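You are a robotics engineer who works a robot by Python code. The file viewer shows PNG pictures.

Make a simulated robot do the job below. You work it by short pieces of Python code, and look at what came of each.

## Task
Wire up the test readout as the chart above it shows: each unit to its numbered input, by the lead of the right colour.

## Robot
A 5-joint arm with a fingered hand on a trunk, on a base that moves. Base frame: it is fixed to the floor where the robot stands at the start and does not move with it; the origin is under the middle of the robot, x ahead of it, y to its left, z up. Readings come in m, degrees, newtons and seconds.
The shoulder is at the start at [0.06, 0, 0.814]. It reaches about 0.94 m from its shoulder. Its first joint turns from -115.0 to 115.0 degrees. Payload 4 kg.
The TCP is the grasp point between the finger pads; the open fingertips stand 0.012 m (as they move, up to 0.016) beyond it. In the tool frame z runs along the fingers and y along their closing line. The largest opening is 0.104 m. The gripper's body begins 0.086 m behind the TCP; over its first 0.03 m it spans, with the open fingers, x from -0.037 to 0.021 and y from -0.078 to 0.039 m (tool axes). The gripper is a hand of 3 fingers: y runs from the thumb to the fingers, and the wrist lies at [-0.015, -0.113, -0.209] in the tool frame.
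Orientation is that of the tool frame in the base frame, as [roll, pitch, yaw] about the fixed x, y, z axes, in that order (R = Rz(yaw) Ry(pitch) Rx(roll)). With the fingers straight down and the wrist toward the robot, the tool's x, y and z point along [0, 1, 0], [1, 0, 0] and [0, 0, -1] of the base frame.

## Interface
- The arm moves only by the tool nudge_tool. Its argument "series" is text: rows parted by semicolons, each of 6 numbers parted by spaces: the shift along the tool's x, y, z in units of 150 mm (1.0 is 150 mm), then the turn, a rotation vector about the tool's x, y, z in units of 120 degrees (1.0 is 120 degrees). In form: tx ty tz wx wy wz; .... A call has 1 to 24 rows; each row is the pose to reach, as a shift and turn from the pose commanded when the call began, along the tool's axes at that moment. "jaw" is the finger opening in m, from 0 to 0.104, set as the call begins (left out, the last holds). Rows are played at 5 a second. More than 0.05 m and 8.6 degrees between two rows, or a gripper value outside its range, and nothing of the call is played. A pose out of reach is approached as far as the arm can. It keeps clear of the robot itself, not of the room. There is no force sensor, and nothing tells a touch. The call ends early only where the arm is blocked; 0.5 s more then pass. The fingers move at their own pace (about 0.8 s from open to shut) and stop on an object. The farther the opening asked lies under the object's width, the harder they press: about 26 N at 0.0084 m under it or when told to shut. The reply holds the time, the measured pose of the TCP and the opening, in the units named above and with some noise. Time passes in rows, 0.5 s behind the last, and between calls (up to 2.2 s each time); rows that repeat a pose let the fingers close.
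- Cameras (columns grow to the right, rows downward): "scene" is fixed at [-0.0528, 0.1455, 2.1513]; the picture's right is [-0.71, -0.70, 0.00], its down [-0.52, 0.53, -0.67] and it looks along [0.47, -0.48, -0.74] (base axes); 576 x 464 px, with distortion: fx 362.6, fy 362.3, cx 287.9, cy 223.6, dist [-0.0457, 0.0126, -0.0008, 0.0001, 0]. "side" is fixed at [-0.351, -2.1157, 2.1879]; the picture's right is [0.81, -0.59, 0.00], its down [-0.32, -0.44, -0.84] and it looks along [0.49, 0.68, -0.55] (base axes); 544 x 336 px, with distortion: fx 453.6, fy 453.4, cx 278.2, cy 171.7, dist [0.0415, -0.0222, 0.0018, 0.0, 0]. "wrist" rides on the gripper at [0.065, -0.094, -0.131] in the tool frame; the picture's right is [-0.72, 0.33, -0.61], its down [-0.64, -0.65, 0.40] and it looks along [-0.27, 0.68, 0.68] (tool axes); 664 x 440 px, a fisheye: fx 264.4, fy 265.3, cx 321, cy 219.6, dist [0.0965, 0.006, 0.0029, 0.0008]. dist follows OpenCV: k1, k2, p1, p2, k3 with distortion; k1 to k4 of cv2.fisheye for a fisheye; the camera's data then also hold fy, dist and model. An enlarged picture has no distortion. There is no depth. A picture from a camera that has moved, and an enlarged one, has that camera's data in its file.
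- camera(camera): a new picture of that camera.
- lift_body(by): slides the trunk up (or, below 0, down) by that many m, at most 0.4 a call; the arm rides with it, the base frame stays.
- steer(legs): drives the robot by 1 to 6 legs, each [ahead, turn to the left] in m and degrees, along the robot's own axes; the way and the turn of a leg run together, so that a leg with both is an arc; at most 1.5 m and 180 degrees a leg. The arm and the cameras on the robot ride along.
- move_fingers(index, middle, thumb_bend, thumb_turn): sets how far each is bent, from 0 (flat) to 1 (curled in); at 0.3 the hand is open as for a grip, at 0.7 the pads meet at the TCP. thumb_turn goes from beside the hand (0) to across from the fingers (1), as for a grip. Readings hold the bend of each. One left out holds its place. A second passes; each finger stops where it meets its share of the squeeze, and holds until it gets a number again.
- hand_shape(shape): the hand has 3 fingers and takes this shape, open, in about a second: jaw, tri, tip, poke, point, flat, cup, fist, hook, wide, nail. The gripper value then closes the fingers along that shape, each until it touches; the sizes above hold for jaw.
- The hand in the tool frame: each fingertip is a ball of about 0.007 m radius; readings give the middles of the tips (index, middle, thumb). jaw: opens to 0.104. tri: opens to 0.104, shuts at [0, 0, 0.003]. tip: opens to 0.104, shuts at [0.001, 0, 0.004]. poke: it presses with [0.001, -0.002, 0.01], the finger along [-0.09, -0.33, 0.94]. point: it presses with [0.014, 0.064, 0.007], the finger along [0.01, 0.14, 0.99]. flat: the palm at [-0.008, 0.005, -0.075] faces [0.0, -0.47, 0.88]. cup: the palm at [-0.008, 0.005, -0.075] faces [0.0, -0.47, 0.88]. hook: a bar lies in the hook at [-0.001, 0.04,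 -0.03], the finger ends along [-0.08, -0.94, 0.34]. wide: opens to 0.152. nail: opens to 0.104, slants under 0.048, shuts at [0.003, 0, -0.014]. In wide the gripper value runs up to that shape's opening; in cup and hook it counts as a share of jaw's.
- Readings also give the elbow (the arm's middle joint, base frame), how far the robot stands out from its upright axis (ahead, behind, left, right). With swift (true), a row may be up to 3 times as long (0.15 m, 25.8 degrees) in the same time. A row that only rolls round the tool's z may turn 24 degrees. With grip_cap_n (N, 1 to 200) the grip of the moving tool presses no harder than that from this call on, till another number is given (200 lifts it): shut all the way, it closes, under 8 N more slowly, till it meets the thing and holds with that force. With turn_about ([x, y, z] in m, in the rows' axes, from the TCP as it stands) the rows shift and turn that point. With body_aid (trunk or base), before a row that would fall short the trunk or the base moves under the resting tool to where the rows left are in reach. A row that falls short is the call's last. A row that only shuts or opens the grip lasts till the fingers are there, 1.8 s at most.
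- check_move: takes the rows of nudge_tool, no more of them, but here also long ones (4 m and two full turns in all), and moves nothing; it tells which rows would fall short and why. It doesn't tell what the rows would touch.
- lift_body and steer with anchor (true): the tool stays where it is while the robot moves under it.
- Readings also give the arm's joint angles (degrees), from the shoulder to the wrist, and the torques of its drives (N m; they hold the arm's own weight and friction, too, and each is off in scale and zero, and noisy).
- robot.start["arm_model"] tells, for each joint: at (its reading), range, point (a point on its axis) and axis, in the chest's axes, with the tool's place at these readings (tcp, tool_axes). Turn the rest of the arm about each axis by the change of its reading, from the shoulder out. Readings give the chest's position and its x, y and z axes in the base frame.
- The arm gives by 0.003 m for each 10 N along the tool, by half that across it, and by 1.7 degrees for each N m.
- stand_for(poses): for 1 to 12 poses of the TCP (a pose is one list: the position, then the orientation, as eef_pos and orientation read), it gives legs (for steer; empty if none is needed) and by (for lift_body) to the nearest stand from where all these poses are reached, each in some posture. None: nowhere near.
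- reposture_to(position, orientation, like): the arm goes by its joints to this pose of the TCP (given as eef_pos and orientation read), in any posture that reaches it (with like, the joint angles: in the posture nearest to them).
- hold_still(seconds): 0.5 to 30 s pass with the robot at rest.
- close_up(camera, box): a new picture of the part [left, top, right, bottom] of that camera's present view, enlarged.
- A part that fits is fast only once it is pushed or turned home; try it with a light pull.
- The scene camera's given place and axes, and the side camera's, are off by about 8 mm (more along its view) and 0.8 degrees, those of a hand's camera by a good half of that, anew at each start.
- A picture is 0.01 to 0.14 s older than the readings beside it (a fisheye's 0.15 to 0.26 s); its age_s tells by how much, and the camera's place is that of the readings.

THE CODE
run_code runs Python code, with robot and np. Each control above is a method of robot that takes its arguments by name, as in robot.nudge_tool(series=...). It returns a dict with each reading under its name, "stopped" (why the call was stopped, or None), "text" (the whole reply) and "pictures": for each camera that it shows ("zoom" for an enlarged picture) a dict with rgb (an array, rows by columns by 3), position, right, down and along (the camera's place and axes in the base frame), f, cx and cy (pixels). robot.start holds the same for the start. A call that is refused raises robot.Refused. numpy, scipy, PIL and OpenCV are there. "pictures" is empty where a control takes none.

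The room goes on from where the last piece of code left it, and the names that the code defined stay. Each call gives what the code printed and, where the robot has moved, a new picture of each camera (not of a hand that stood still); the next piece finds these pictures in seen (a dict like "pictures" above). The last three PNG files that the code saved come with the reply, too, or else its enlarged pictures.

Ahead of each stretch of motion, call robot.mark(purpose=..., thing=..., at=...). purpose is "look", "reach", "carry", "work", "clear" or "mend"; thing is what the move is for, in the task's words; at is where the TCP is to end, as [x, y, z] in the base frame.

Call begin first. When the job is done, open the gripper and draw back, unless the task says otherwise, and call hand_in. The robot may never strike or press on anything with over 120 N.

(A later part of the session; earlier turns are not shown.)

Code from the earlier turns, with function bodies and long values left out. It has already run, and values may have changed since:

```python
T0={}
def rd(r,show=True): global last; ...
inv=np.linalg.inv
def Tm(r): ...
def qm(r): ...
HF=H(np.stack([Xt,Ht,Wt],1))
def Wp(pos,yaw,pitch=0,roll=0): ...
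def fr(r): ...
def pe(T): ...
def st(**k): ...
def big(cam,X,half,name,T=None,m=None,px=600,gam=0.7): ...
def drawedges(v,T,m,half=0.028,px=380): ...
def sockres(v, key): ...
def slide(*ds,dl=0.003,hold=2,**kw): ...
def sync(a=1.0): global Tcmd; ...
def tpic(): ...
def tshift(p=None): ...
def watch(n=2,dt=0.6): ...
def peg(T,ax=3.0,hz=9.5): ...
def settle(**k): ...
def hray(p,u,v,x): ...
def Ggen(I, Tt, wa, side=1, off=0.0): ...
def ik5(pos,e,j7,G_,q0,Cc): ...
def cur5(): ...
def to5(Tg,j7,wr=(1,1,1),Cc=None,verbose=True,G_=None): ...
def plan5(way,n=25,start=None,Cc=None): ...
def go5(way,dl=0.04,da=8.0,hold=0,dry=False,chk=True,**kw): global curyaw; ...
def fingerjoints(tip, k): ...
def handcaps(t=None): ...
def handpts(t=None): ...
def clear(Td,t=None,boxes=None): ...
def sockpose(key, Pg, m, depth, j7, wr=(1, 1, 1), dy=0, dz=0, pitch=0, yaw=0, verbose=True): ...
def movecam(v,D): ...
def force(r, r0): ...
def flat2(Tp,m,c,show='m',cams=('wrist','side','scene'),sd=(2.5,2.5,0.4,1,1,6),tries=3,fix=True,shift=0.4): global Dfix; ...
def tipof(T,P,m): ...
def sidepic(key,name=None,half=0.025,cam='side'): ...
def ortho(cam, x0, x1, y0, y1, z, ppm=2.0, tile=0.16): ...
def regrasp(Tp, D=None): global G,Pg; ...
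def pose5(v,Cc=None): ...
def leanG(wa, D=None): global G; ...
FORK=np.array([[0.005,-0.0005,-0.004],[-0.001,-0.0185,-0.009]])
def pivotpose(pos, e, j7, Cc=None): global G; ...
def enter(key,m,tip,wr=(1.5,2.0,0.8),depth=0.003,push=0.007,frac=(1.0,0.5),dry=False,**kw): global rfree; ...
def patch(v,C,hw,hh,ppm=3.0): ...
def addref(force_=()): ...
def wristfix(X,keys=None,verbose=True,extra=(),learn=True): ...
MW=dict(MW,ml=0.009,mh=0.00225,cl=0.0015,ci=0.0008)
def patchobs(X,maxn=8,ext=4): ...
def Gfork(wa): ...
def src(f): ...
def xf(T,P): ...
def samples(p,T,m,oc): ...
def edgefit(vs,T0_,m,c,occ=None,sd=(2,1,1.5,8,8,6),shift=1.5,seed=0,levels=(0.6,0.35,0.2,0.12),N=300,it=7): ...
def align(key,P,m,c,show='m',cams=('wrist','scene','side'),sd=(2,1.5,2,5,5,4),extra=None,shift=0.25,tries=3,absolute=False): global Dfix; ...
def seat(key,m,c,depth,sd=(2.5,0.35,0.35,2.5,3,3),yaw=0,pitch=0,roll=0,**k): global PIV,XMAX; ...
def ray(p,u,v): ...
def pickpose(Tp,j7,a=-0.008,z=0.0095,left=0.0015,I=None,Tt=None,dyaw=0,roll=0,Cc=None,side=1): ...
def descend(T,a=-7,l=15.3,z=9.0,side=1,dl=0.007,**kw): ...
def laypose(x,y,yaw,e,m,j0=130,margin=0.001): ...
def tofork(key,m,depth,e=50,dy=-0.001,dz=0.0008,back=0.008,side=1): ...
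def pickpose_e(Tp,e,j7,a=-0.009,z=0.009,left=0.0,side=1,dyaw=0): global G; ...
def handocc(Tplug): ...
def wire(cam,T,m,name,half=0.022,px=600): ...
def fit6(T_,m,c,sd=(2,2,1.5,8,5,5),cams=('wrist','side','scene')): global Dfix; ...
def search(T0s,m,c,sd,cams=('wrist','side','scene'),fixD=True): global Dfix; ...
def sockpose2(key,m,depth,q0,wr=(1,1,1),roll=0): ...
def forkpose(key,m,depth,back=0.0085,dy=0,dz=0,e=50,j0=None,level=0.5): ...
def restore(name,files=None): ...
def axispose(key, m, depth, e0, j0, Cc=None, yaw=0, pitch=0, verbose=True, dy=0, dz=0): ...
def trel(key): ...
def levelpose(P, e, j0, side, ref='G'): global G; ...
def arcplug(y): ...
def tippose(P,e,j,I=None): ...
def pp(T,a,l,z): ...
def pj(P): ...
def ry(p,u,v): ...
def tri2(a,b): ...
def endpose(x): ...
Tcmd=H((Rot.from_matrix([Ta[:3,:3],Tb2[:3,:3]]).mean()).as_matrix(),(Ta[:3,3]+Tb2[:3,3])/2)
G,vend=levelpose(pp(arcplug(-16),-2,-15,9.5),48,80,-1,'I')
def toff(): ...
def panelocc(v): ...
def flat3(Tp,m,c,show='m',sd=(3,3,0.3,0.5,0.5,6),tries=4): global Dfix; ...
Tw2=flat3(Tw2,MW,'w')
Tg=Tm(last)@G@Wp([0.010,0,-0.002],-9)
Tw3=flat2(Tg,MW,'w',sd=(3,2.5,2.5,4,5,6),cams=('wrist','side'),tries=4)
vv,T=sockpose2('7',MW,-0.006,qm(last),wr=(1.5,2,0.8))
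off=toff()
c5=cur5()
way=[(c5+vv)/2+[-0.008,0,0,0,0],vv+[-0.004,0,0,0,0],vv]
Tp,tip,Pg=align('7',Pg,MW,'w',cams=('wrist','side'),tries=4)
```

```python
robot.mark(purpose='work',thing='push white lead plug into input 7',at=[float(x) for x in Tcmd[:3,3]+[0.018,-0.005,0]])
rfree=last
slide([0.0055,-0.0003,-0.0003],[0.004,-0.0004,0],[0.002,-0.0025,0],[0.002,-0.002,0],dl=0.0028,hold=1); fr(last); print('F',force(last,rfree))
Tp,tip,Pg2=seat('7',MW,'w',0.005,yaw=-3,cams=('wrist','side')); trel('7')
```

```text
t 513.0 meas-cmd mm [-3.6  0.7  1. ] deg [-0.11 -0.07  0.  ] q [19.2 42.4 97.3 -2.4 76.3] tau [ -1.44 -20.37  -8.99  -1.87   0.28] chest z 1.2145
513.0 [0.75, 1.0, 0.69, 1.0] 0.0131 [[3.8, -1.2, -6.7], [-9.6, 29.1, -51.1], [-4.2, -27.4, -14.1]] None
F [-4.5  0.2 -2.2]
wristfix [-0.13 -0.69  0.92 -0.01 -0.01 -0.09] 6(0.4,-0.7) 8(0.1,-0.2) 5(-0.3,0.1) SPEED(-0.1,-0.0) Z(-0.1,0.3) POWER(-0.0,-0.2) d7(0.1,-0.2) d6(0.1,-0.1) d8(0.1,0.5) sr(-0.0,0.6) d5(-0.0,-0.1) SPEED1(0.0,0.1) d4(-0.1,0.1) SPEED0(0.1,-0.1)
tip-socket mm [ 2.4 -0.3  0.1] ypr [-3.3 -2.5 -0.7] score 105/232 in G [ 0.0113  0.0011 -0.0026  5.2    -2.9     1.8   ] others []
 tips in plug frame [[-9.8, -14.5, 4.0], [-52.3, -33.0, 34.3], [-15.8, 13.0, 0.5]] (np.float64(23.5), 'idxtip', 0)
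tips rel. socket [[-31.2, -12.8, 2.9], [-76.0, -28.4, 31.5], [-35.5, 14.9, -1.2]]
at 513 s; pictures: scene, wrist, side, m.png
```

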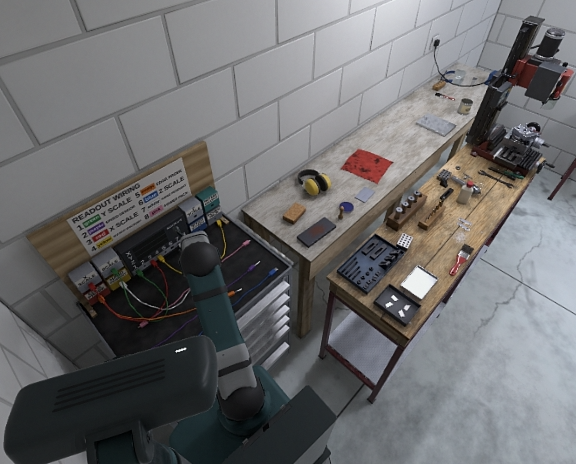

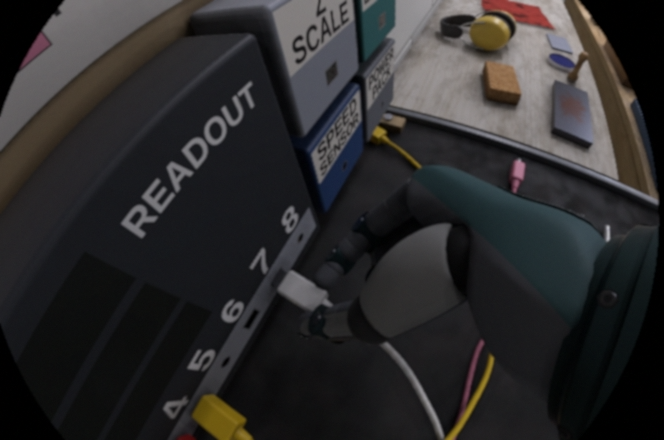

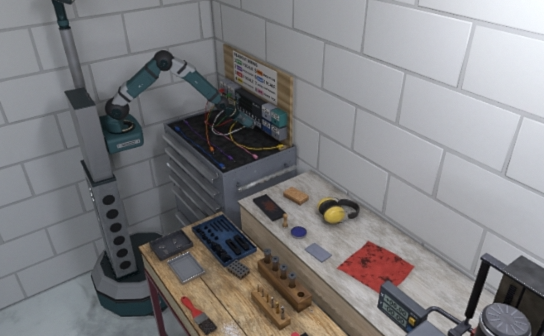

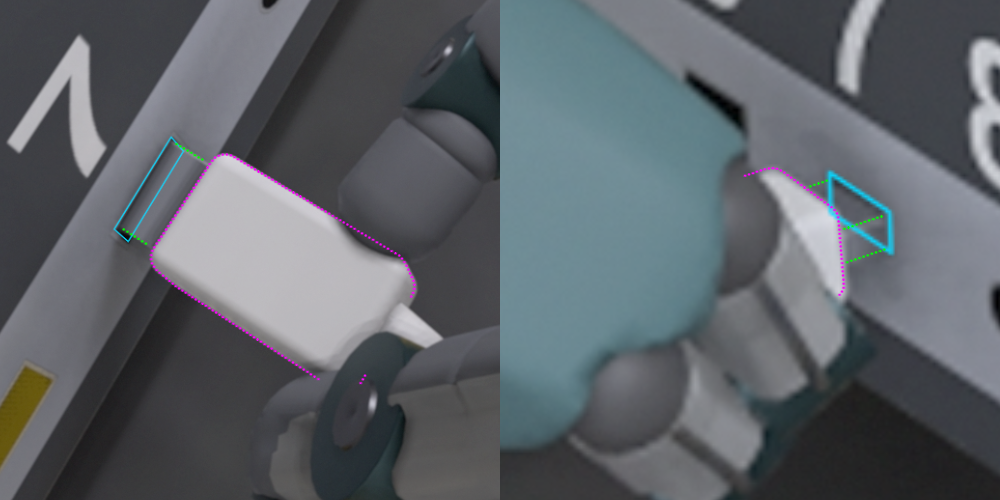

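```python
slide([0.002,-0.0012,0.0010],[0.006,-0.0003,0],dl=0.0025,hold=1,grip_cap_n=18); fr(last); print('F',force(last,rfree))
Tp,tip,Pg2=seat('7',MW,'w',0.007,yaw=-1,cams=('wrist','side')); trel('7')
```

```text
t 514.4 meas-cmd mm [-2.4  0.7  2.4] deg [0.2  0.   0.07] q [19.1 43.4 95.1 -1.2 76.4] tau [ -3.02 -19.75  -8.12  -1.37   0.18] chest z 1.2145
514.4 [0.75, 1.0, 0.68, 1.0] 0.0103 [[6.1, -0.9, -3.6], [-9.6, 29.1, -51.1], [-3.1, -23.9, -12.1]] None
F [-2.9 -2.8 -2.1]
wristfix [ 0.89 -0.57  0.35  0.06 -0.05  0.01] 6(0.2,-1.0) 8(0.0,-0.2) 5(-0.2,-0.1) SPEED(-0.1,-0.1) Z(-0.1,0.2) d7(0.1,-0.1) d6(0.1,-0.0) d8(0.0,0.5) sr(-0.1,0.6) d5(0.0,-0.1) SPEED1(-0.0,0.1) d4(-0.1,0.2) SPEED0(0.1,-0.3)
tip-socket mm [3.1 0.4 0.1] ypr [ 8.8 -1.3 -0. ] score 54/125 in G [ 0.0025 -0.003  -0.0043 17.2    -2.2     1.9   ] others [(54, [3.2, 0.3, 0.1], [8.8, -1.6, 0.5]), (54, [3.2, 0.3, 0.0], [8.7, -1.4, 0.5])]
 tips in plug frame [[0.3, -12.6, 4.4], [-49.0, -19.6, 34.8], [-2.6, 13.2, 1.1]] (np.float64(10.7), 'idxtip', 0)
tips rel. socket [[-17.4, -15.6, 4.0], [-65.7, -30.2, 33.3], [-24.1, 9.5, 0.6]]
at 514 s; pictures: scene, wrist, side, m.png
```

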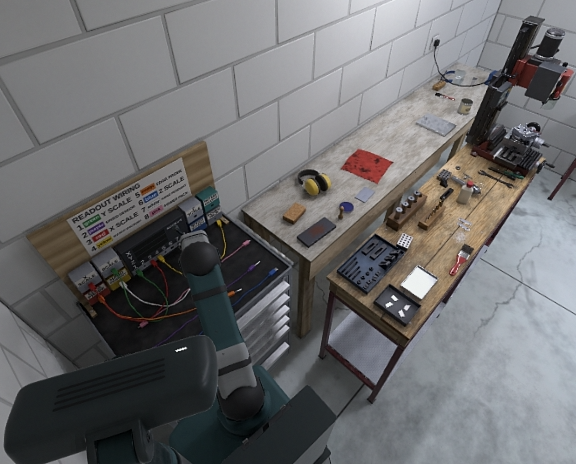

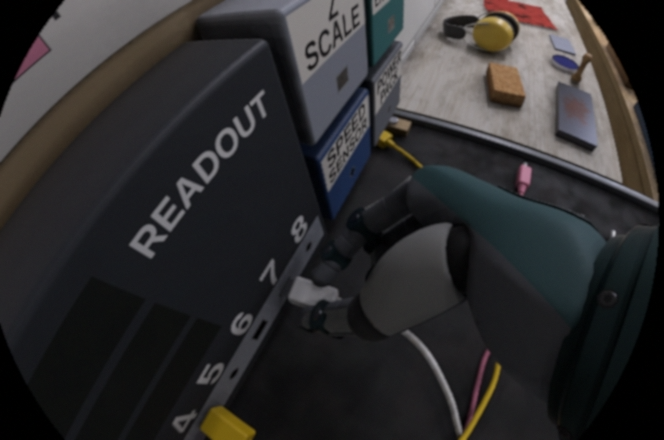

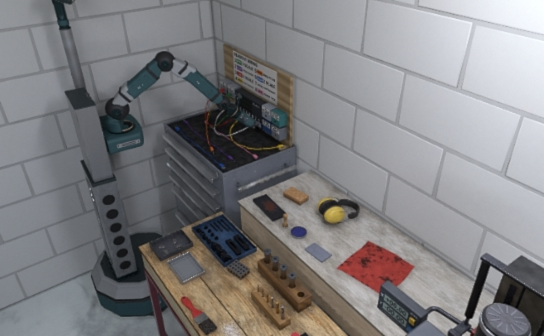

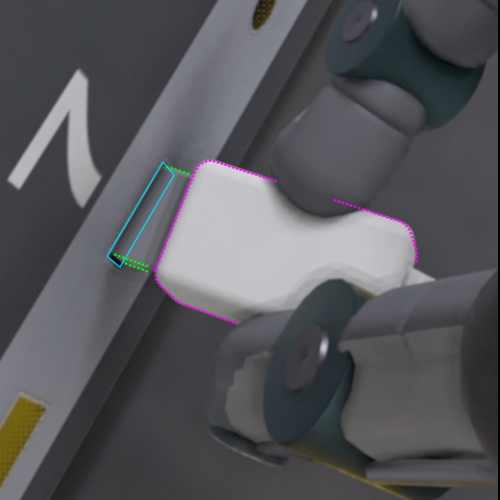

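```python
robot.mark(purpose='mend',thing='white lead plug slipped in the pinch at input 7',at=[float(x) for x in Tcmd[:3,3]+[0.003,0.003,0]])
slide([0.0,0.001,0],hold=0,grip_cap_n=26)
st(index=0.765,thumb_bend=0.70)
slide([0.0012,0.002,0.0003],[0.0015,0.002,0],[0.0015,-0.0015,0],dl=0.0025,hold=1); fr(last); print('F',force(last,rfree))
Tp,tip,Pg2=seat('7',MW,'w',0.004,yaw=0,cams=('wrist','side'),sd=(2,0.35,0.35,2.5,3,5)); trel('7')
```

```text
t 515.0 meas-cmd mm [-0.2  0.4  1.8] deg [ 0.1  -0.19  0.1 ] q [19.  43.3 95.1 -1.3 76.5] tau [ -1.36 -19.43  -6.32  -0.83   0.07] chest z 1.2138
515.9 [0.74, 1.0, 0.7, 1.0] 0.009 [[6.1, 1.3, -1.4], [-9.6, 29.1, -51.1], [-4.4, -20.1, -8.9]] None
    [ -0.12 -17.98  -5.94  -0.76   0.02]
t 517.1 meas-cmd mm [-4.1 -2.8  3.4] deg [ 0.17 -0.3   0.07] q [18.8 43.4 94.7 -1.  76.7] tau [ -4.13 -19.54  -8.57  -1.53   0.08] chest z 1.2139
517.1 [0.73, 1.0, 0.7, 1.0] 0.009 [[6.1, 1.3, -1.4], [-9.6, 29.1, -51.1], [-5.5, -18.1, -7.2]] None
F [-4.6 -4.  -1.6]
wristfix [-0.3   0.1  -0.16  0.1   0.02 -0.11] 7(0.6,0.4) 6(0.1,-1.0) 8(0.0,-0.1) 5(-0.2,-0.2) SPEED(-0.1,-0.2) Z(-0.1,0.2) d7(0.0,-0.1) d6(0.0,-0.1) d8(0.0,0.5) sr(-0.1,0.5) d5(0.0,-0.1) SPEED1(0.0,0.1) d4(-0.1,0.2) SPEED0(0.1,-0.3)
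tip-socket mm [3.4 0.9 0.1] ypr [16.8 -3.4 -0.8] score 49/136 in G [ 0.0027 -0.0062 -0.006  25.3    -4.4     1.    ] others []
 tips in plug frame [[-0.1, -12.5, 4.6], [-48.8, -9.9, 37.9], [-1.6, 10.1, -1.4]] (np.float64(7.4), 'idxtip', 0)
tips rel. socket [[-15.3, -17.7, 3.5], [-64.6, -29.4, 33.9], [-22.8, 3.5, -2.9]]
at 517 s; pictures: scene, wrist, side, m.png
```

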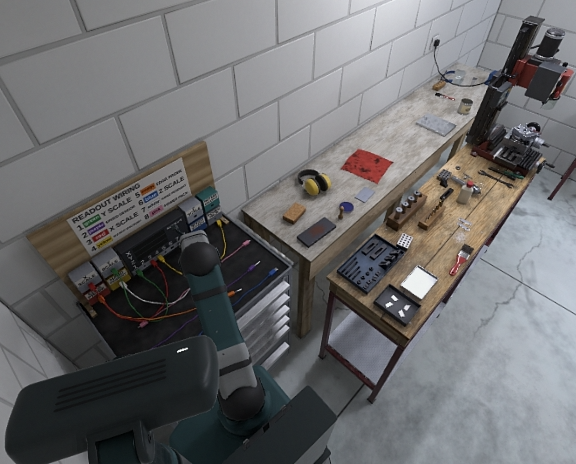

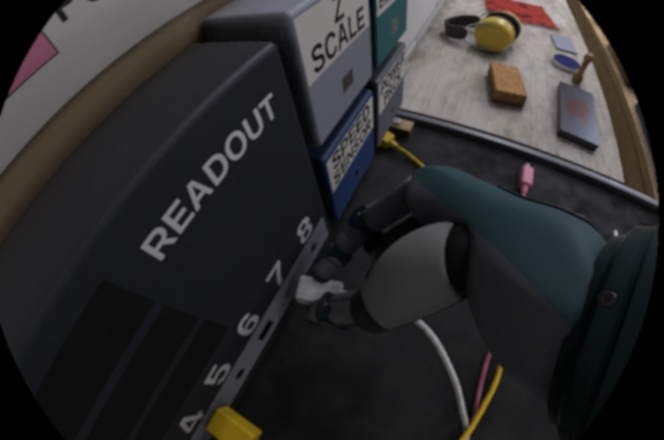

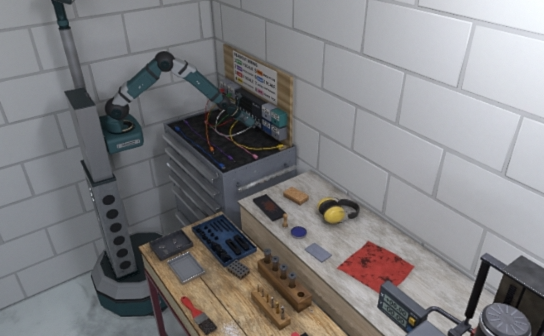

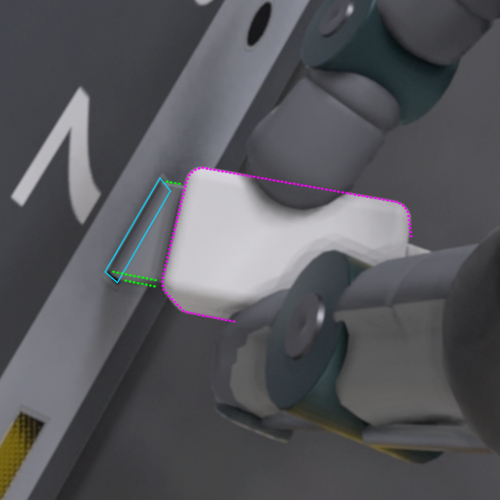

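```python
regrasp(Tp,Dfix); c5=cur5(); print(c5)
v=c5+[-0.0012,0.0032,0.0003,0,14]
print(pe(pose5(v)@G@Pg),clear([pose5(v)]))
go5([v],dl=0.002,da=3.5,chk=False,hold=1); fr(last); print('F',force(last,rfree))
Tp,tip,Pg2=seat('7',MW,'w',0.004,yaw=3,cams=('wrist','side'),sd=(2,0.35,0.35,2.5,3,5)); trel('7')
```

```text
w in plug frame [ 0.472 -0.432 -0.768] pinch a,u [-0.8  1.6]
[ 0.8776 -0.209   1.0272 47.338  76.6832]
[ 0.8774 -0.2055  1.0261  6.5    -8.7     7.1   ] {'panel': (np.float64(6.7), 'idxtip', 0), 'board': (np.float64(52.7), 'idxtip', 0), 'mat': (np.float64(55.5), 'mid1', 0), 'footR': (np.float64(170.5), 'idx1', 0), 'rimR': (np.float64(191.7), 'palm', 0), 'plug4': (np.float64(63.2), 'thumb2', 0)}
clear mm {'panel': (np.float64(3.2), 'idxtip', 0), 'board': (np.float64(49.2), 'idxtip', 0), 'mat': (np.float64(55.4), 'thumbtip', 0), 'footR': (np.float64(167.6), 'mid1', 0), 'rimR': (np.float64(190.0), 'mid1', 0), 'plug4': (np.float64(63.2), 'thumb2', 24)}
t 518.6 meas-cmd mm [-3.  -3.2  3.3] deg [-0.06 -0.29 -0.29] q [18.5 43.1 96.9 -3.  90.6] tau [ -5.64 -17.29  -5.55  -0.35  -0.18] chest z 1.2148
518.6 [0.73, 1.0, 0.7, 1.0] 0.009 [[6.4, 2.3, -0.3], [-9.6, 29.1, -51.1], [-8.4, -16.1, -6.9]] None
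F [-1.  -7.6  0.8]
wristfix [ 0.5  -0.32  1.35 -0.13 -0.16 -0.  ] 7(0.8,0.4) 8(-0.0,-0.2) 6(-0.1,-0.5) 5(-0.3,0.1) SPEED(-0.1,-0.1) Z(-0.1,-0.2) POWER(-0.1,-0.0) d7(0.0,-0.1) d8(0.1,0.4) d6(0.0,-0.1) sr(0.0,0.6) d5(-0.0,-0.0) SPEED1(0.1,0.2) SPEED0(0.1,-0.2) Z1(0.2,0.4)
  bias Z1 [0.  1.3 0.4]
tip-socket mm [ 3.6  1.1 -0. ] ypr [16.4 -5.7 -1.4] score 73/183 in G [-0.0005 -0.0023 -0.0039  9.7     4.5    -6.5   ] others []
 tips in plug frame [[-1.0, -12.4, 5.0], [-51.1, -3.6, 36.2], [-1.3, 11.8, 0.5]] (np.float64(9.2), 'idxtip', 0)
tips rel. socket [[-16.3, -17.5, 2.9], [-69.7, -23.4, 28.7], [-22.8, 5.6, -2.3]]
at 519 s; pictures: scene, wrist, side, m.png
```

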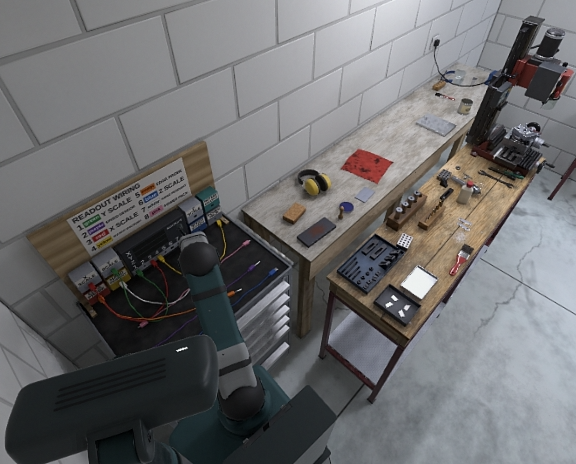

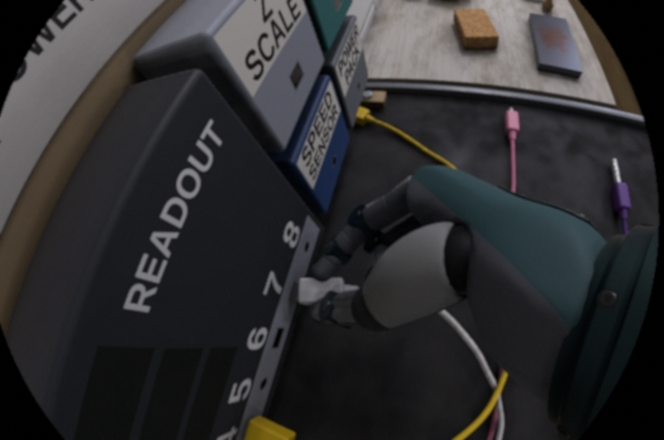

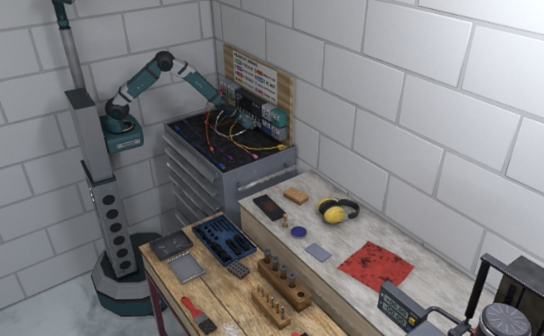

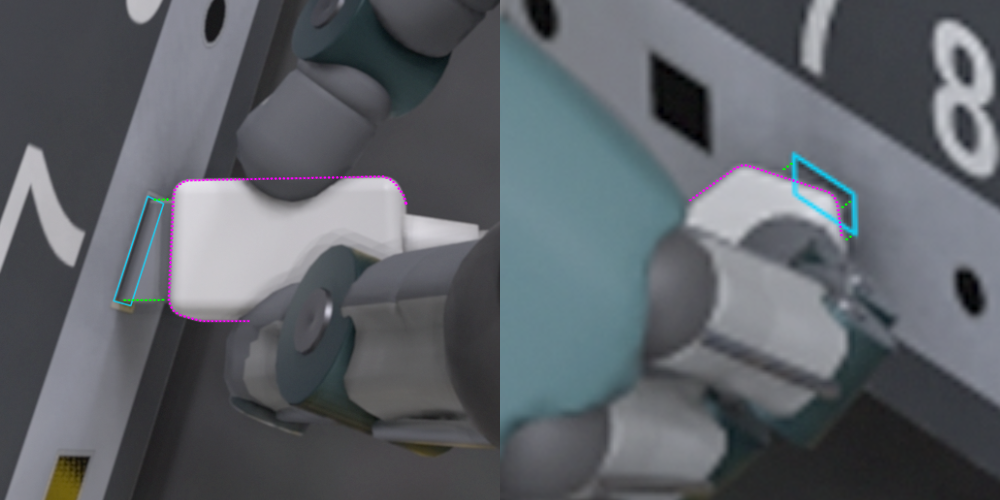

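```python
q=big('wrist',T0['7']+[-0.004,0,0],0.014,'z1',px=800,gam=0.6); q=big('side',T0['7']+[-0.004,0,0],0.02,'z2',px=600,gam=0.7); q=big('scene',T0['7']+[-0.01,0,0],0.03,'z3',px=600,gam=0.7)
```

```text
at 519 s; pictures: z1.png, z2.png, z3.png
```

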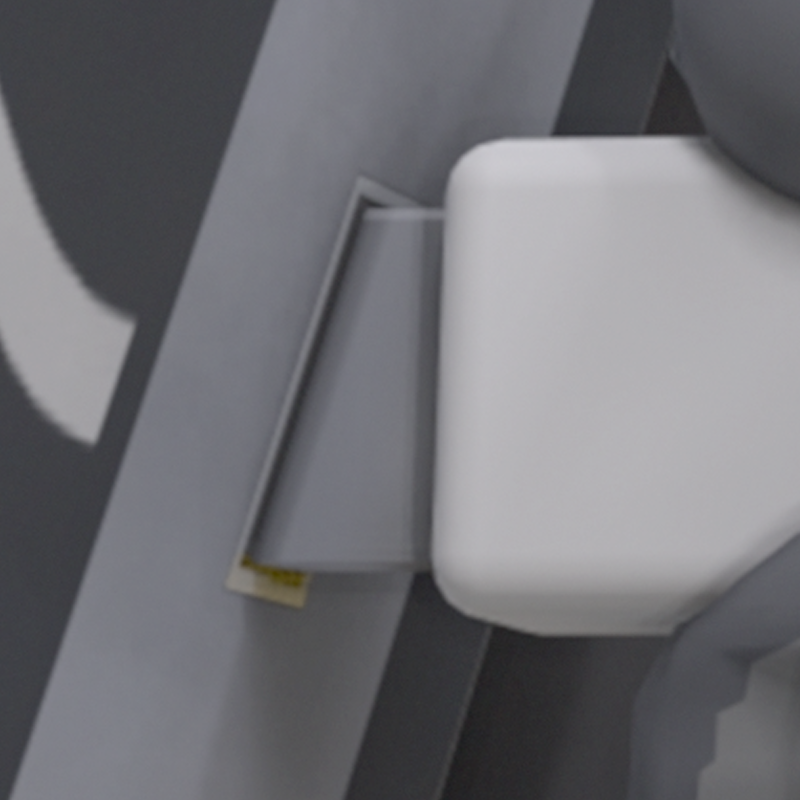

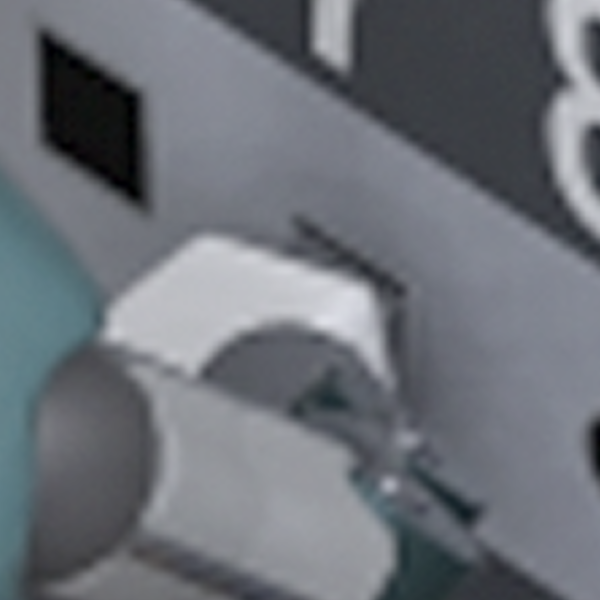

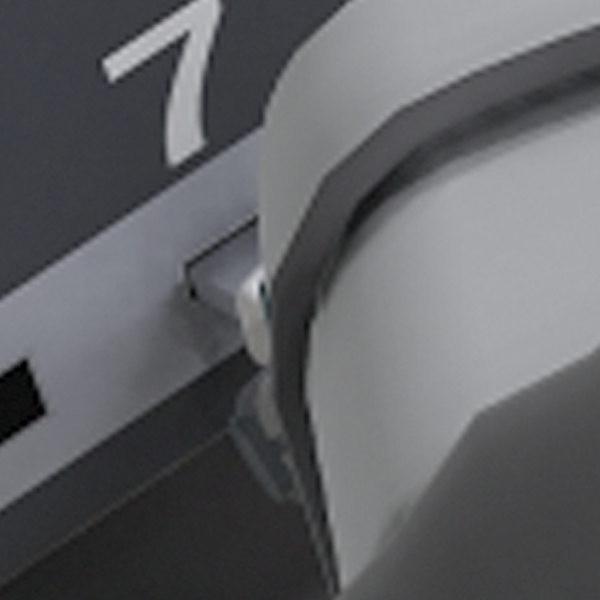

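```python
slide([0,0,0],[0.0008,0.002,0.0008],dl=0.0015,hold=2,grip_cap_n=6); fr(last); print('F',force(last,rfree))
Tp,tip,Pg2=seat('7',MW,'w',0.004,yaw=5,cams=('wrist','side'),sd=(2,0.35,0.35,2.5,3,7)); trel('7')
```

```text
t 519.6 meas-cmd mm [-3.6 -1.2  2.6] deg [-0.07  0.04 -0.03] q [18.3 43.1 97.  -2.8 90.8] tau [ -4.73 -18.78  -7.04  -1.11   0.01] chest z 1.2148
519.6 [0.72, 1.0, 0.7, 1.0] 0.0096 [[6.7, 3.3, 2.8], [-9.6, 29.1, -51.1], [-6.4, -15.5, -6.2]] None
F [-3.4 -5.3 -0.5]
wristfix [-0.48 -0.93  0.93  0.06 -0.02 -0.06] 7(0.8,0.3) 8(-0.0,-0.2) 6(-0.1,-0.4) 5(-0.2,-0.1) SPEED(-0.1,-0.0) Z(-0.1,-0.1) POWER(-0.2,0.0) d7(0.0,-0.1) d8(0.2,0.5) d6(0.1,-0.0) sr(0.1,0.6) d5(-0.1,-0.1) SPEED1(0.1,0.2) d4(-0.0,0.1) SPEED0(0.1,-0.1)
tip-socket mm [ 3.8  1.  -0. ] ypr [14.1 -5.8 -1.9] score 81/188 in G [ 0.     -0.0049 -0.0034  7.3     3.7    -7.7   ] others []
 tips in plug frame [[0.5, -11.8, 2.3], [-50.7, -3.8, 36.3], [-0.7, 12.7, 1.1]] (np.float64(7.3), 'idxtip', 0)
tips rel. socket [[-15.3, -15.9, 0.4], [-70.2, -20.2, 28.7], [-22.1, 7.6, -1.7]]
at 520 s; pictures: scene, wrist, side, m.png
```

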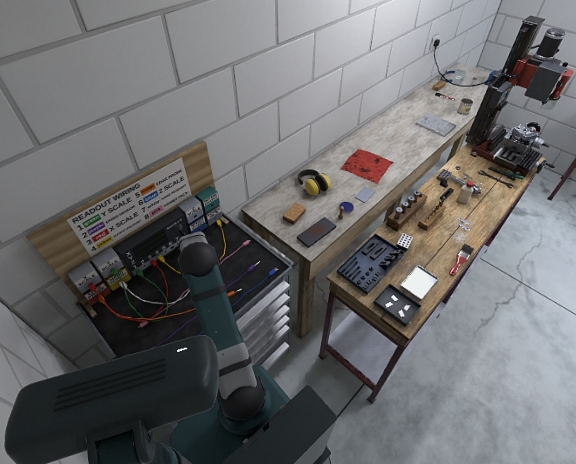

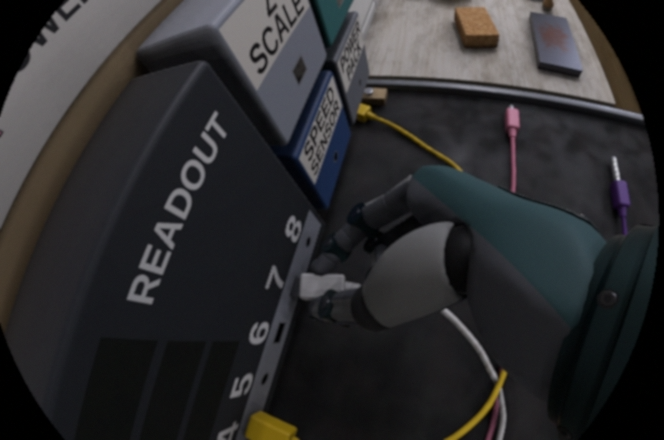

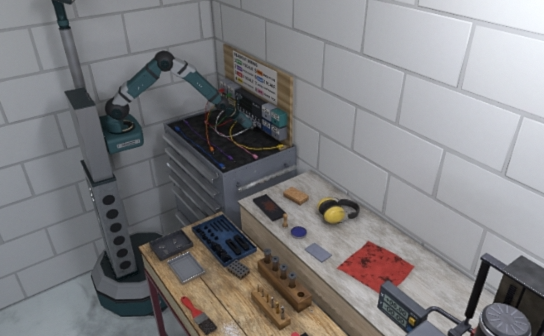

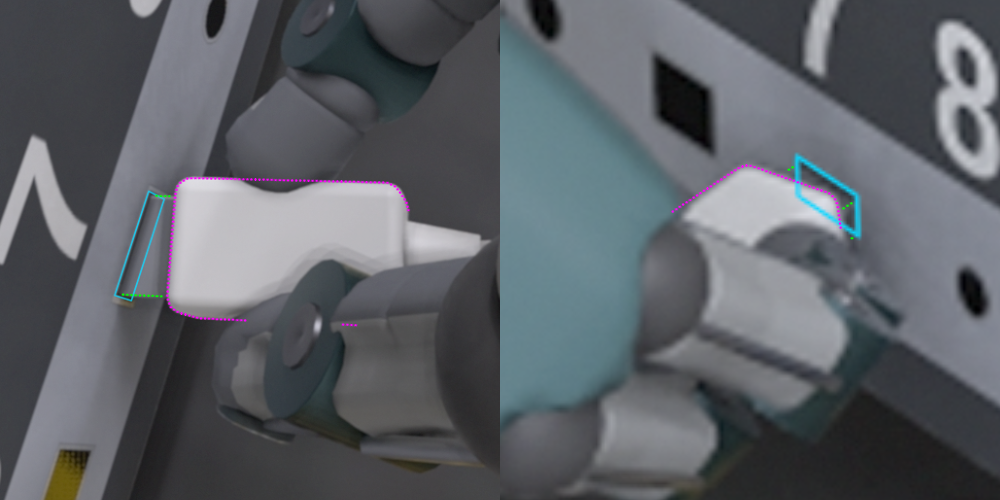

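```python
slide([0.001,0.0035,0.0012],dl=0.0013,hold=2,grip_cap_n=14); fr(last); print('F',force(last,rfree))
Tp,tip,Pg2=seat('7',MW,'w',0.0045,yaw=5,cams=('wrist','side'),sd=(2,0.35,0.35,2.5,3,7)); trel('7')
```

```text
t 520.7 meas-cmd mm [-5.1 -2.7  3.7] deg [ 0.03 -0.11 -0.09] q [18.  42.8 97.3 -2.9 90.9] tau [ -4.46 -19.32  -8.74  -1.73   0.13] chest z 1.2149
520.7 [0.71, 1.0, 0.7, 1.0] 0.0082 [[6.9, 5.8, 6.3], [-9.6, 29.1, -51.1], [-4.6, -11.7, -3.8]] None
F [-7.4 -3.5 -0.2]
wristfix [-0.39 -0.28  0.68  0.06  0.02 -0.02] 8(-0.0,-0.1) 6(-0.1,-0.4) 5(-0.2,-0.1) SPEED(-0.0,-0.0) Z(-0.2,-0.1) POWER(-0.1,0.0) d7(0.1,-0.1) d8(0.2,0.5) d6(0.1,-0.1) sr(0.1,0.7) d5(-0.0,-0.0) SPEED1(0.1,0.2) d4(-0.0,0.1) SPEED0(0.1,-0.1)
tip-socket mm [ 3.9  1.  -0. ] ypr [14.9 -4.1 -0.8] score 80/171 in G [ 0.0001 -0.0081 -0.0044  8.      5.6    -6.6   ] others []
 tips in plug frame [[0.7, -12.3, 1.5], [-51.6, 0.8, 36.1], [-0.3, 10.9, 1.6]] (np.float64(6.5), 'idxtip', 0)
tips rel. socket [[-14.4, -16.6, 0.1], [-70.7, -17.6, 30.7], [-21.3, 5.6, -0.2]]
at 521 s; pictures: scene, wrist, side, m.png
```

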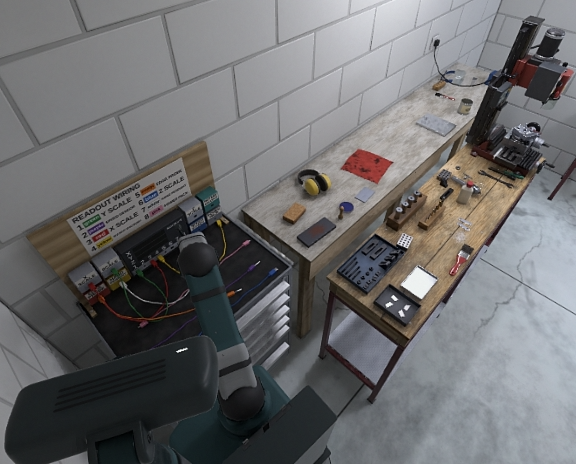

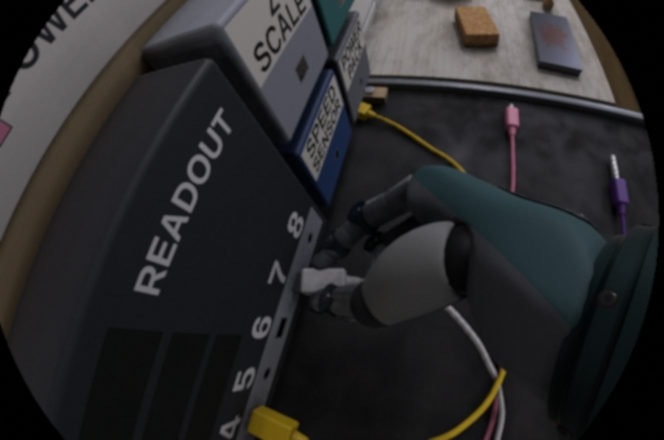

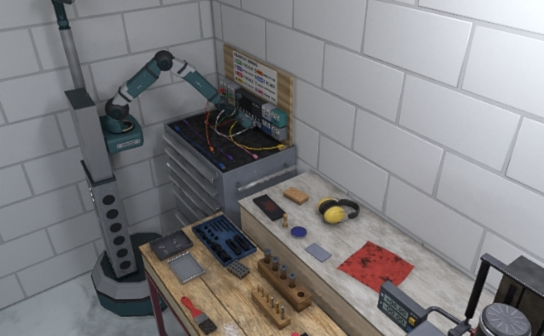

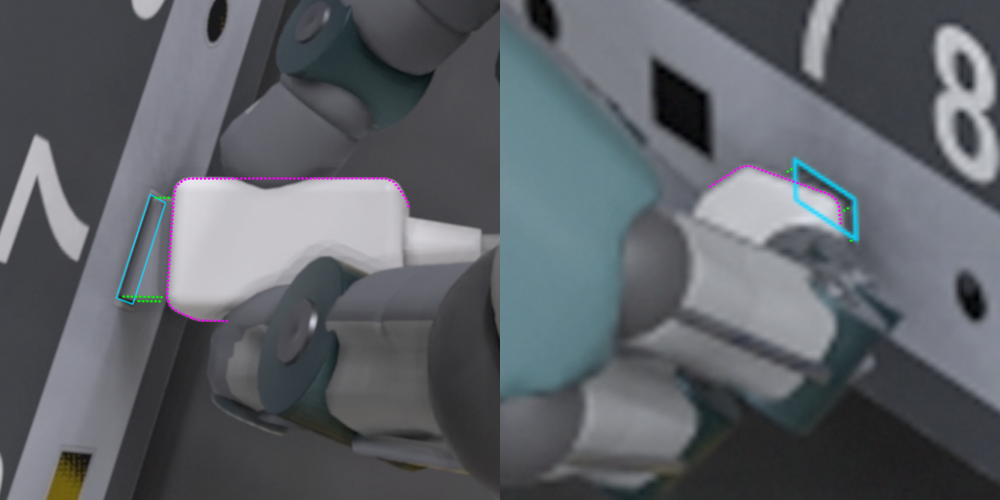

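```python
u=np.array([np.cos(np.radians(15)),np.sin(np.radians(15)),0.05])
slide([-0.0035,-0.002,0.001],-0.005*u,dl=0.002,hold=2,grip_cap_n=5); fr(last); print('F',force(last,rfree))
Tp,tip,Pg2=seat('7',MW,'w',0.003,yaw=10,cams=('wrist','side'),sd=(2.5,0.6,0.6,2.5,4,7)); trel('7')
```

```text
t 522.4 meas-cmd mm [1.2 0.9 1.9] deg [-0.08 -0.17  0.04] q [18.3 42.2 98.3 -3.4 90.7] tau [  0.96 -17.98  -5.08  -0.11   0.  ] chest z 1.2142
522.4 [0.71, 1.0, 0.7, 1.0] 0.0095 [[7.8, 5.4, 7.0], [-9.6, 29.1, -51.1], [-1.9, -13.4, -4.6]] None
F [ 5.6  0.4 -0.8]
wristfix [ 0.63 -0.48  0.75  0.03 -0.06  0.01] 7(1.0,0.3) 8(-0.1,-0.1) 6(-0.1,-0.3) 5(-0.2,-0.1) SPEED(-0.1,-0.0) Z(-0.1,-0.1) POWER(-0.1,-0.0) d7(0.0,-0.1) d8(0.2,0.5) sr(0.0,0.7) d6(0.1,-0.1) d5(-0.0,-0.1) SPEED1(0.0,0.2) d4(-0.0,0.1) SPEED0(0.1,-0.1)
tip-socket mm [4.2 1.1 0.3] ypr [14.9 -4.4  0.3] score 99/195 in G [ 0.0014 -0.0081 -0.0035  7.7     5.4    -5.3   ] others []
 tips in plug frame [[0.7, -12.3, 0.8], [-52.7, 1.6, 35.3], [0.8, 11.7, 2.7]] (np.float64(7.3), 'idxtip', 0)
tips rel. socket [[-14.2, -16.6, -0.7], [-71.7, -17.6, 29.7], [-20.4, 6.7, 1.3]]
at 522 s; pictures: scene, wrist, side, m.png
```

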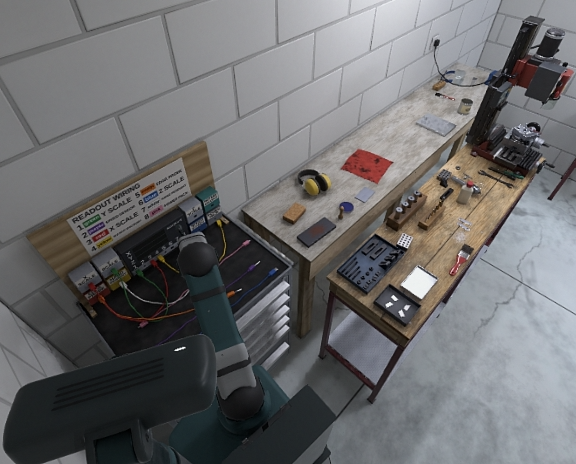

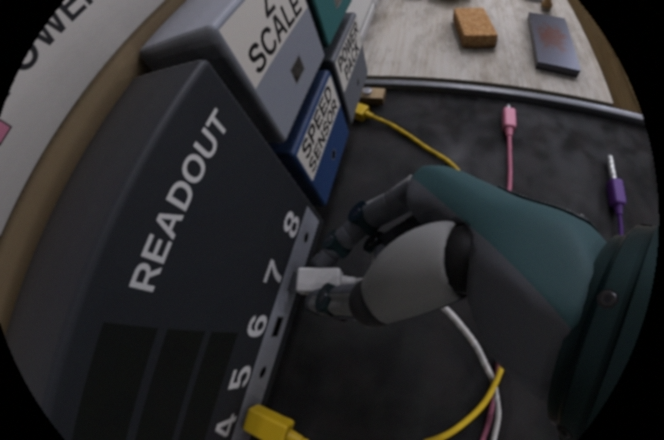

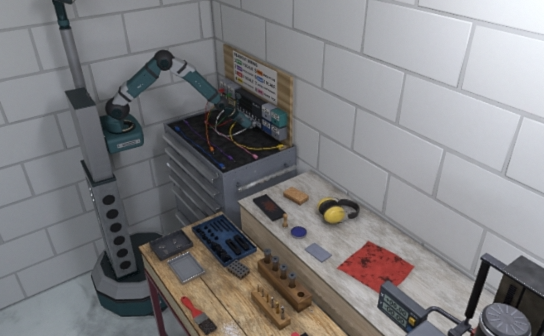

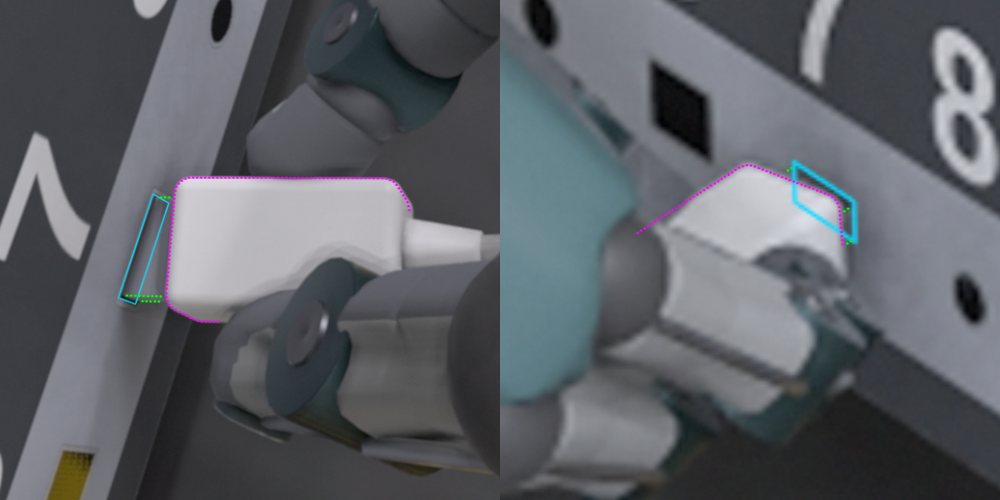

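```python
st(index=0.685,thumb_bend=0.52)
Tp,tip,Pg2=seat('7',MW,'w',0.004,yaw=13,cams=('wrist','side'),sd=(2.5,0.6,0.6,2.5,4,7)); trel('7'); print(force(last,rfree))
```

```text
523.7 [0.69, 1.0, 0.61, 1.0] 0.0219 [[5.9, 7.0, 8.5], [-9.6, 29.1, -51.1], [-0.1, -22.3, -12.1]] None
    [ -0.86 -18.96  -6.15  -0.71  -0.01]
wristfix [ 0.94 -0.45  1.25  0.01 -0.    0.02] 7(1.1,0.3) 8(-0.0,-0.1) 6(-0.1,-0.4) 5(-0.3,-0.1) SPEED(-0.1,-0.1) Z(-0.1,-0.1) POWER(-0.2,-0.0) d7(0.1,-0.1) d8(0.2,0.5) sr(0.1,0.6) d6(0.1,-0.1) d5(-0.1,-0.1) SPEED1(0.0,0.2) d4(-0.0,0.1) SPEED0(0.1,-0.1)
tip-socket mm [3.9 1.  0.1] ypr [13.9 -1.9  1.5] score 127/256 in G [ 0.003  -0.0079 -0.0027  6.8     7.7    -4.4   ] others [(127, [3.9, 0.9, -0.0], [13.9, -1.5, 1.5]), (127, [3.9, 0.9, -0.0], [13.8, -1.4, 1.4])]
 tips in plug frame [[-2.0, -13.3, -2.3], [-55.6, 1.6, 32.1], [1.7, 21.3, 8.0]] (np.float64(10.4), 'idxtip', 0)
tips rel. socket [[-16.9, -17.8, -3.3], [-73.4, -17.4, 29.7], [-22.0, 16.3, 8.0]]
[ 2.4 -1.4 -1.8]
at 524 s; pictures: scene, wrist, side, m.png
```

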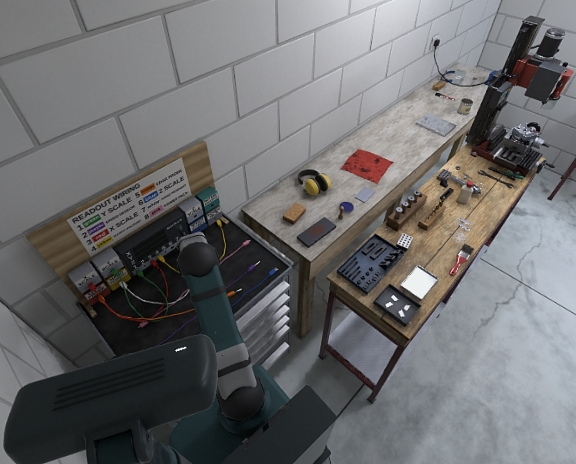

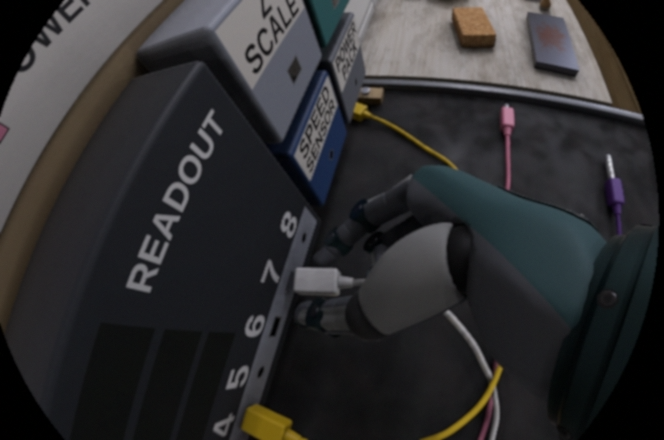

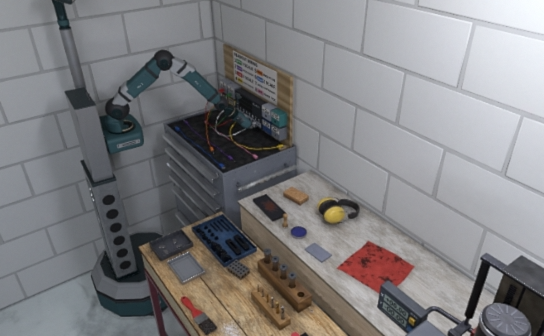

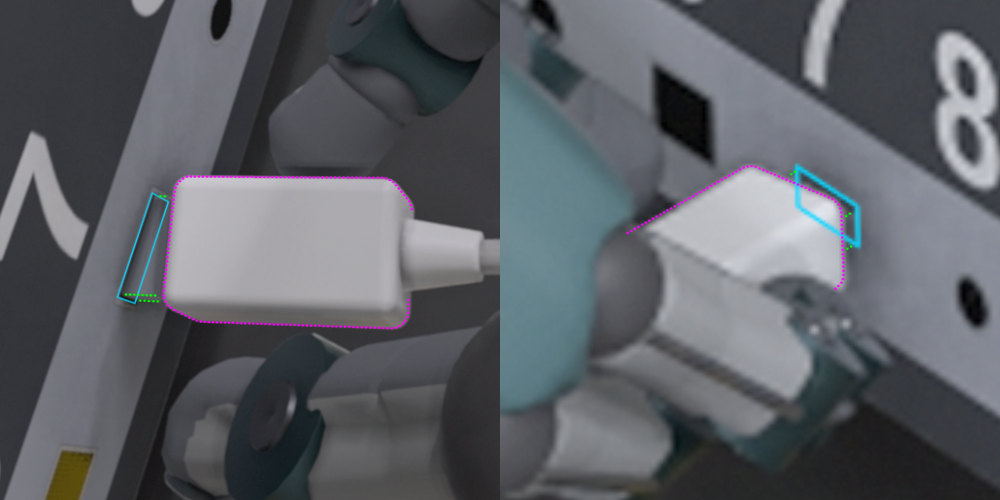

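```python
off=toff(); print(off*1000)
def forkat(T,m,back=0.0088,l=0.0,u=-0.0005,e=None,j0=None,level=0.5,yaw=0,off=np.zeros(3)):
    # hand state with the closed fork centred behind the rear face of the plug at T
    c5=cur5()
    if e is not None: c5[3]=e
    if j0 is not None: c5[4]=j0
    P=xf(T,[-m['half'][0]-back,0,0])[0]+[0,l,u]; ax=Wp([0,0,0],yaw)[:3,0]
    def tips(v): return xf(pose5(v)@HF,FORK)
    dj=min(range(-30,31,2),key=lambda d:(lambda t:((t[0]-t[1])@ax)**2+level*(t[0,2]-t[1,2])**2)(tips(c5+[0,0,0,0,d]))+(d*0.3e-4)**2)
    v=c5+[0,0,0,0,dj]
    for i in range(2): v[:3]+=P-off-tips(v).mean(0)
    print('fork tips in plug frame',np.round(xf(inv(T),tips(v)+off)*1000,1).tolist(),'j7',round(v[4])); return v
vf=forkat(Tp,MW,back=0.0085,e=46,yaw=3,off=off); c5=cur5(); print(c5,vf)
way=[c5+[-0.002,-0.003,0,0,0],(c5+vf)/2+[0,-0.002,0.001,0,0],vf]
for v in way: print(np.round(xf(inv(Tp),xf(pose5(v),np.array(last['fingertips']))+off)[[0,2]]*1000,1).tolist())
```

```text
[0.0508 0.3879 2.5655]
fork tips in plug frame [[-24.8, -9.5, 0.3], [-20.0, 9.5, -1.3]] j7 89
[ 0.8698 -0.2036  1.0303 47.2809 90.6121] [ 0.8521 -0.2161  1.0232 46.     88.6121]
[[-4.8, -15.7, -2.1], [-0.9, 18.9, 8.2]]
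[[-12.7, -19.3, -3.9], [-8.9, 15.5, 5.8]]
[[-22.4, -21.4, -7.8], [-18.7, 13.5, 1.4]]
at 524 s; pictures: none, as the robot has not moved
```

```python
way=[c5+[-0.002,-0.0028,0,0,0],(c5+vf)/2+[0,0.0,0.001,0,0],vf+[0,0.0008,0,0,0]]
go5(way,dl=0.006,chk=False,hold=0,grip_cap_n=18)
st(index=0.76,thumb_bend=0.665)
Tp,tip,Pg2=seat('7',MW,'w',0.004,yaw=11,cams=('wrist','side'),sd=(2.5,0.6,0.6,2.5,4,7)); trel('7'); print(force(last,rfree))
```

```text
clear mm {'panel': (np.float64(9.5), 'idxtip', 0), 'board': (np.float64(55.5), 'idxtip', 0), 'mat': (np.float64(50.4), 'idxtip', 74), 'footR': (np.float64(163.8), 'idx1', 74), 'rimR': (np.float64(183.1), 'palm', 74), 'plug4': (np.float64(60.0), 'thumb2', 0)}
t 525.0 meas-cmd mm [ 0.6 -0.7  1.8] deg [ 0.01 -0.02  0.16] q [ 19.9  41.7 101.8  -7.5  88.7] tau [ -0.29 -18.24  -5.93  -0.82  -0.02] chest z 1.2142
526.3 [0.73, 1.0, 0.67, 1.0] 0.0001 [[3.0, 2.0, -0.9], [-9.6, 29.1, -51.1], [-1.6, -11.8, -5.5]] None
    [  1.07 -17.38  -5.85  -0.59   0.04]
wristfix [ 0.61  0.65  1.05  0.03 -0.1   0.04] 8(0.0,-0.1) 6(-0.1,-0.2) 5(-0.2,0.1) SPEED(0.0,-0.1) Z(0.2,0.4) POWER(-0.1,-0.1) ROT(-0.2,-0.0) d7(0.1,-0.2) d8(0.2,0.4) sr(0.1,0.6) d6(0.1,-0.1) d5(-0.0,-0.1) SPEED1(0.1,0.1) d4(-0.1,0.1) SPEED0(0.1,-0.2)
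tip-socket mm [ 3.5  1.2 -0.1] ypr [20.1 -8.5 -0.8] score 162/305 in G [ 0.0223 -0.0016 -0.003  13.1     1.7    -3.6   ] others []
 tips in plug frame [[-25.9, -5.2, 2.7], [-71.4, 5.5, 37.7], [-21.1, 9.3, 2.1]] (np.float64(33.0), 'thumbtip', 0)
tips rel. socket [[-40.5, -20.3, -4.5], [-91.5, -27.0, 23.2], [-40.9, -5.1, -4.6]]
[1.  2.2 1.5]
at 526 s; pictures: scene, wrist, side, m.png
```

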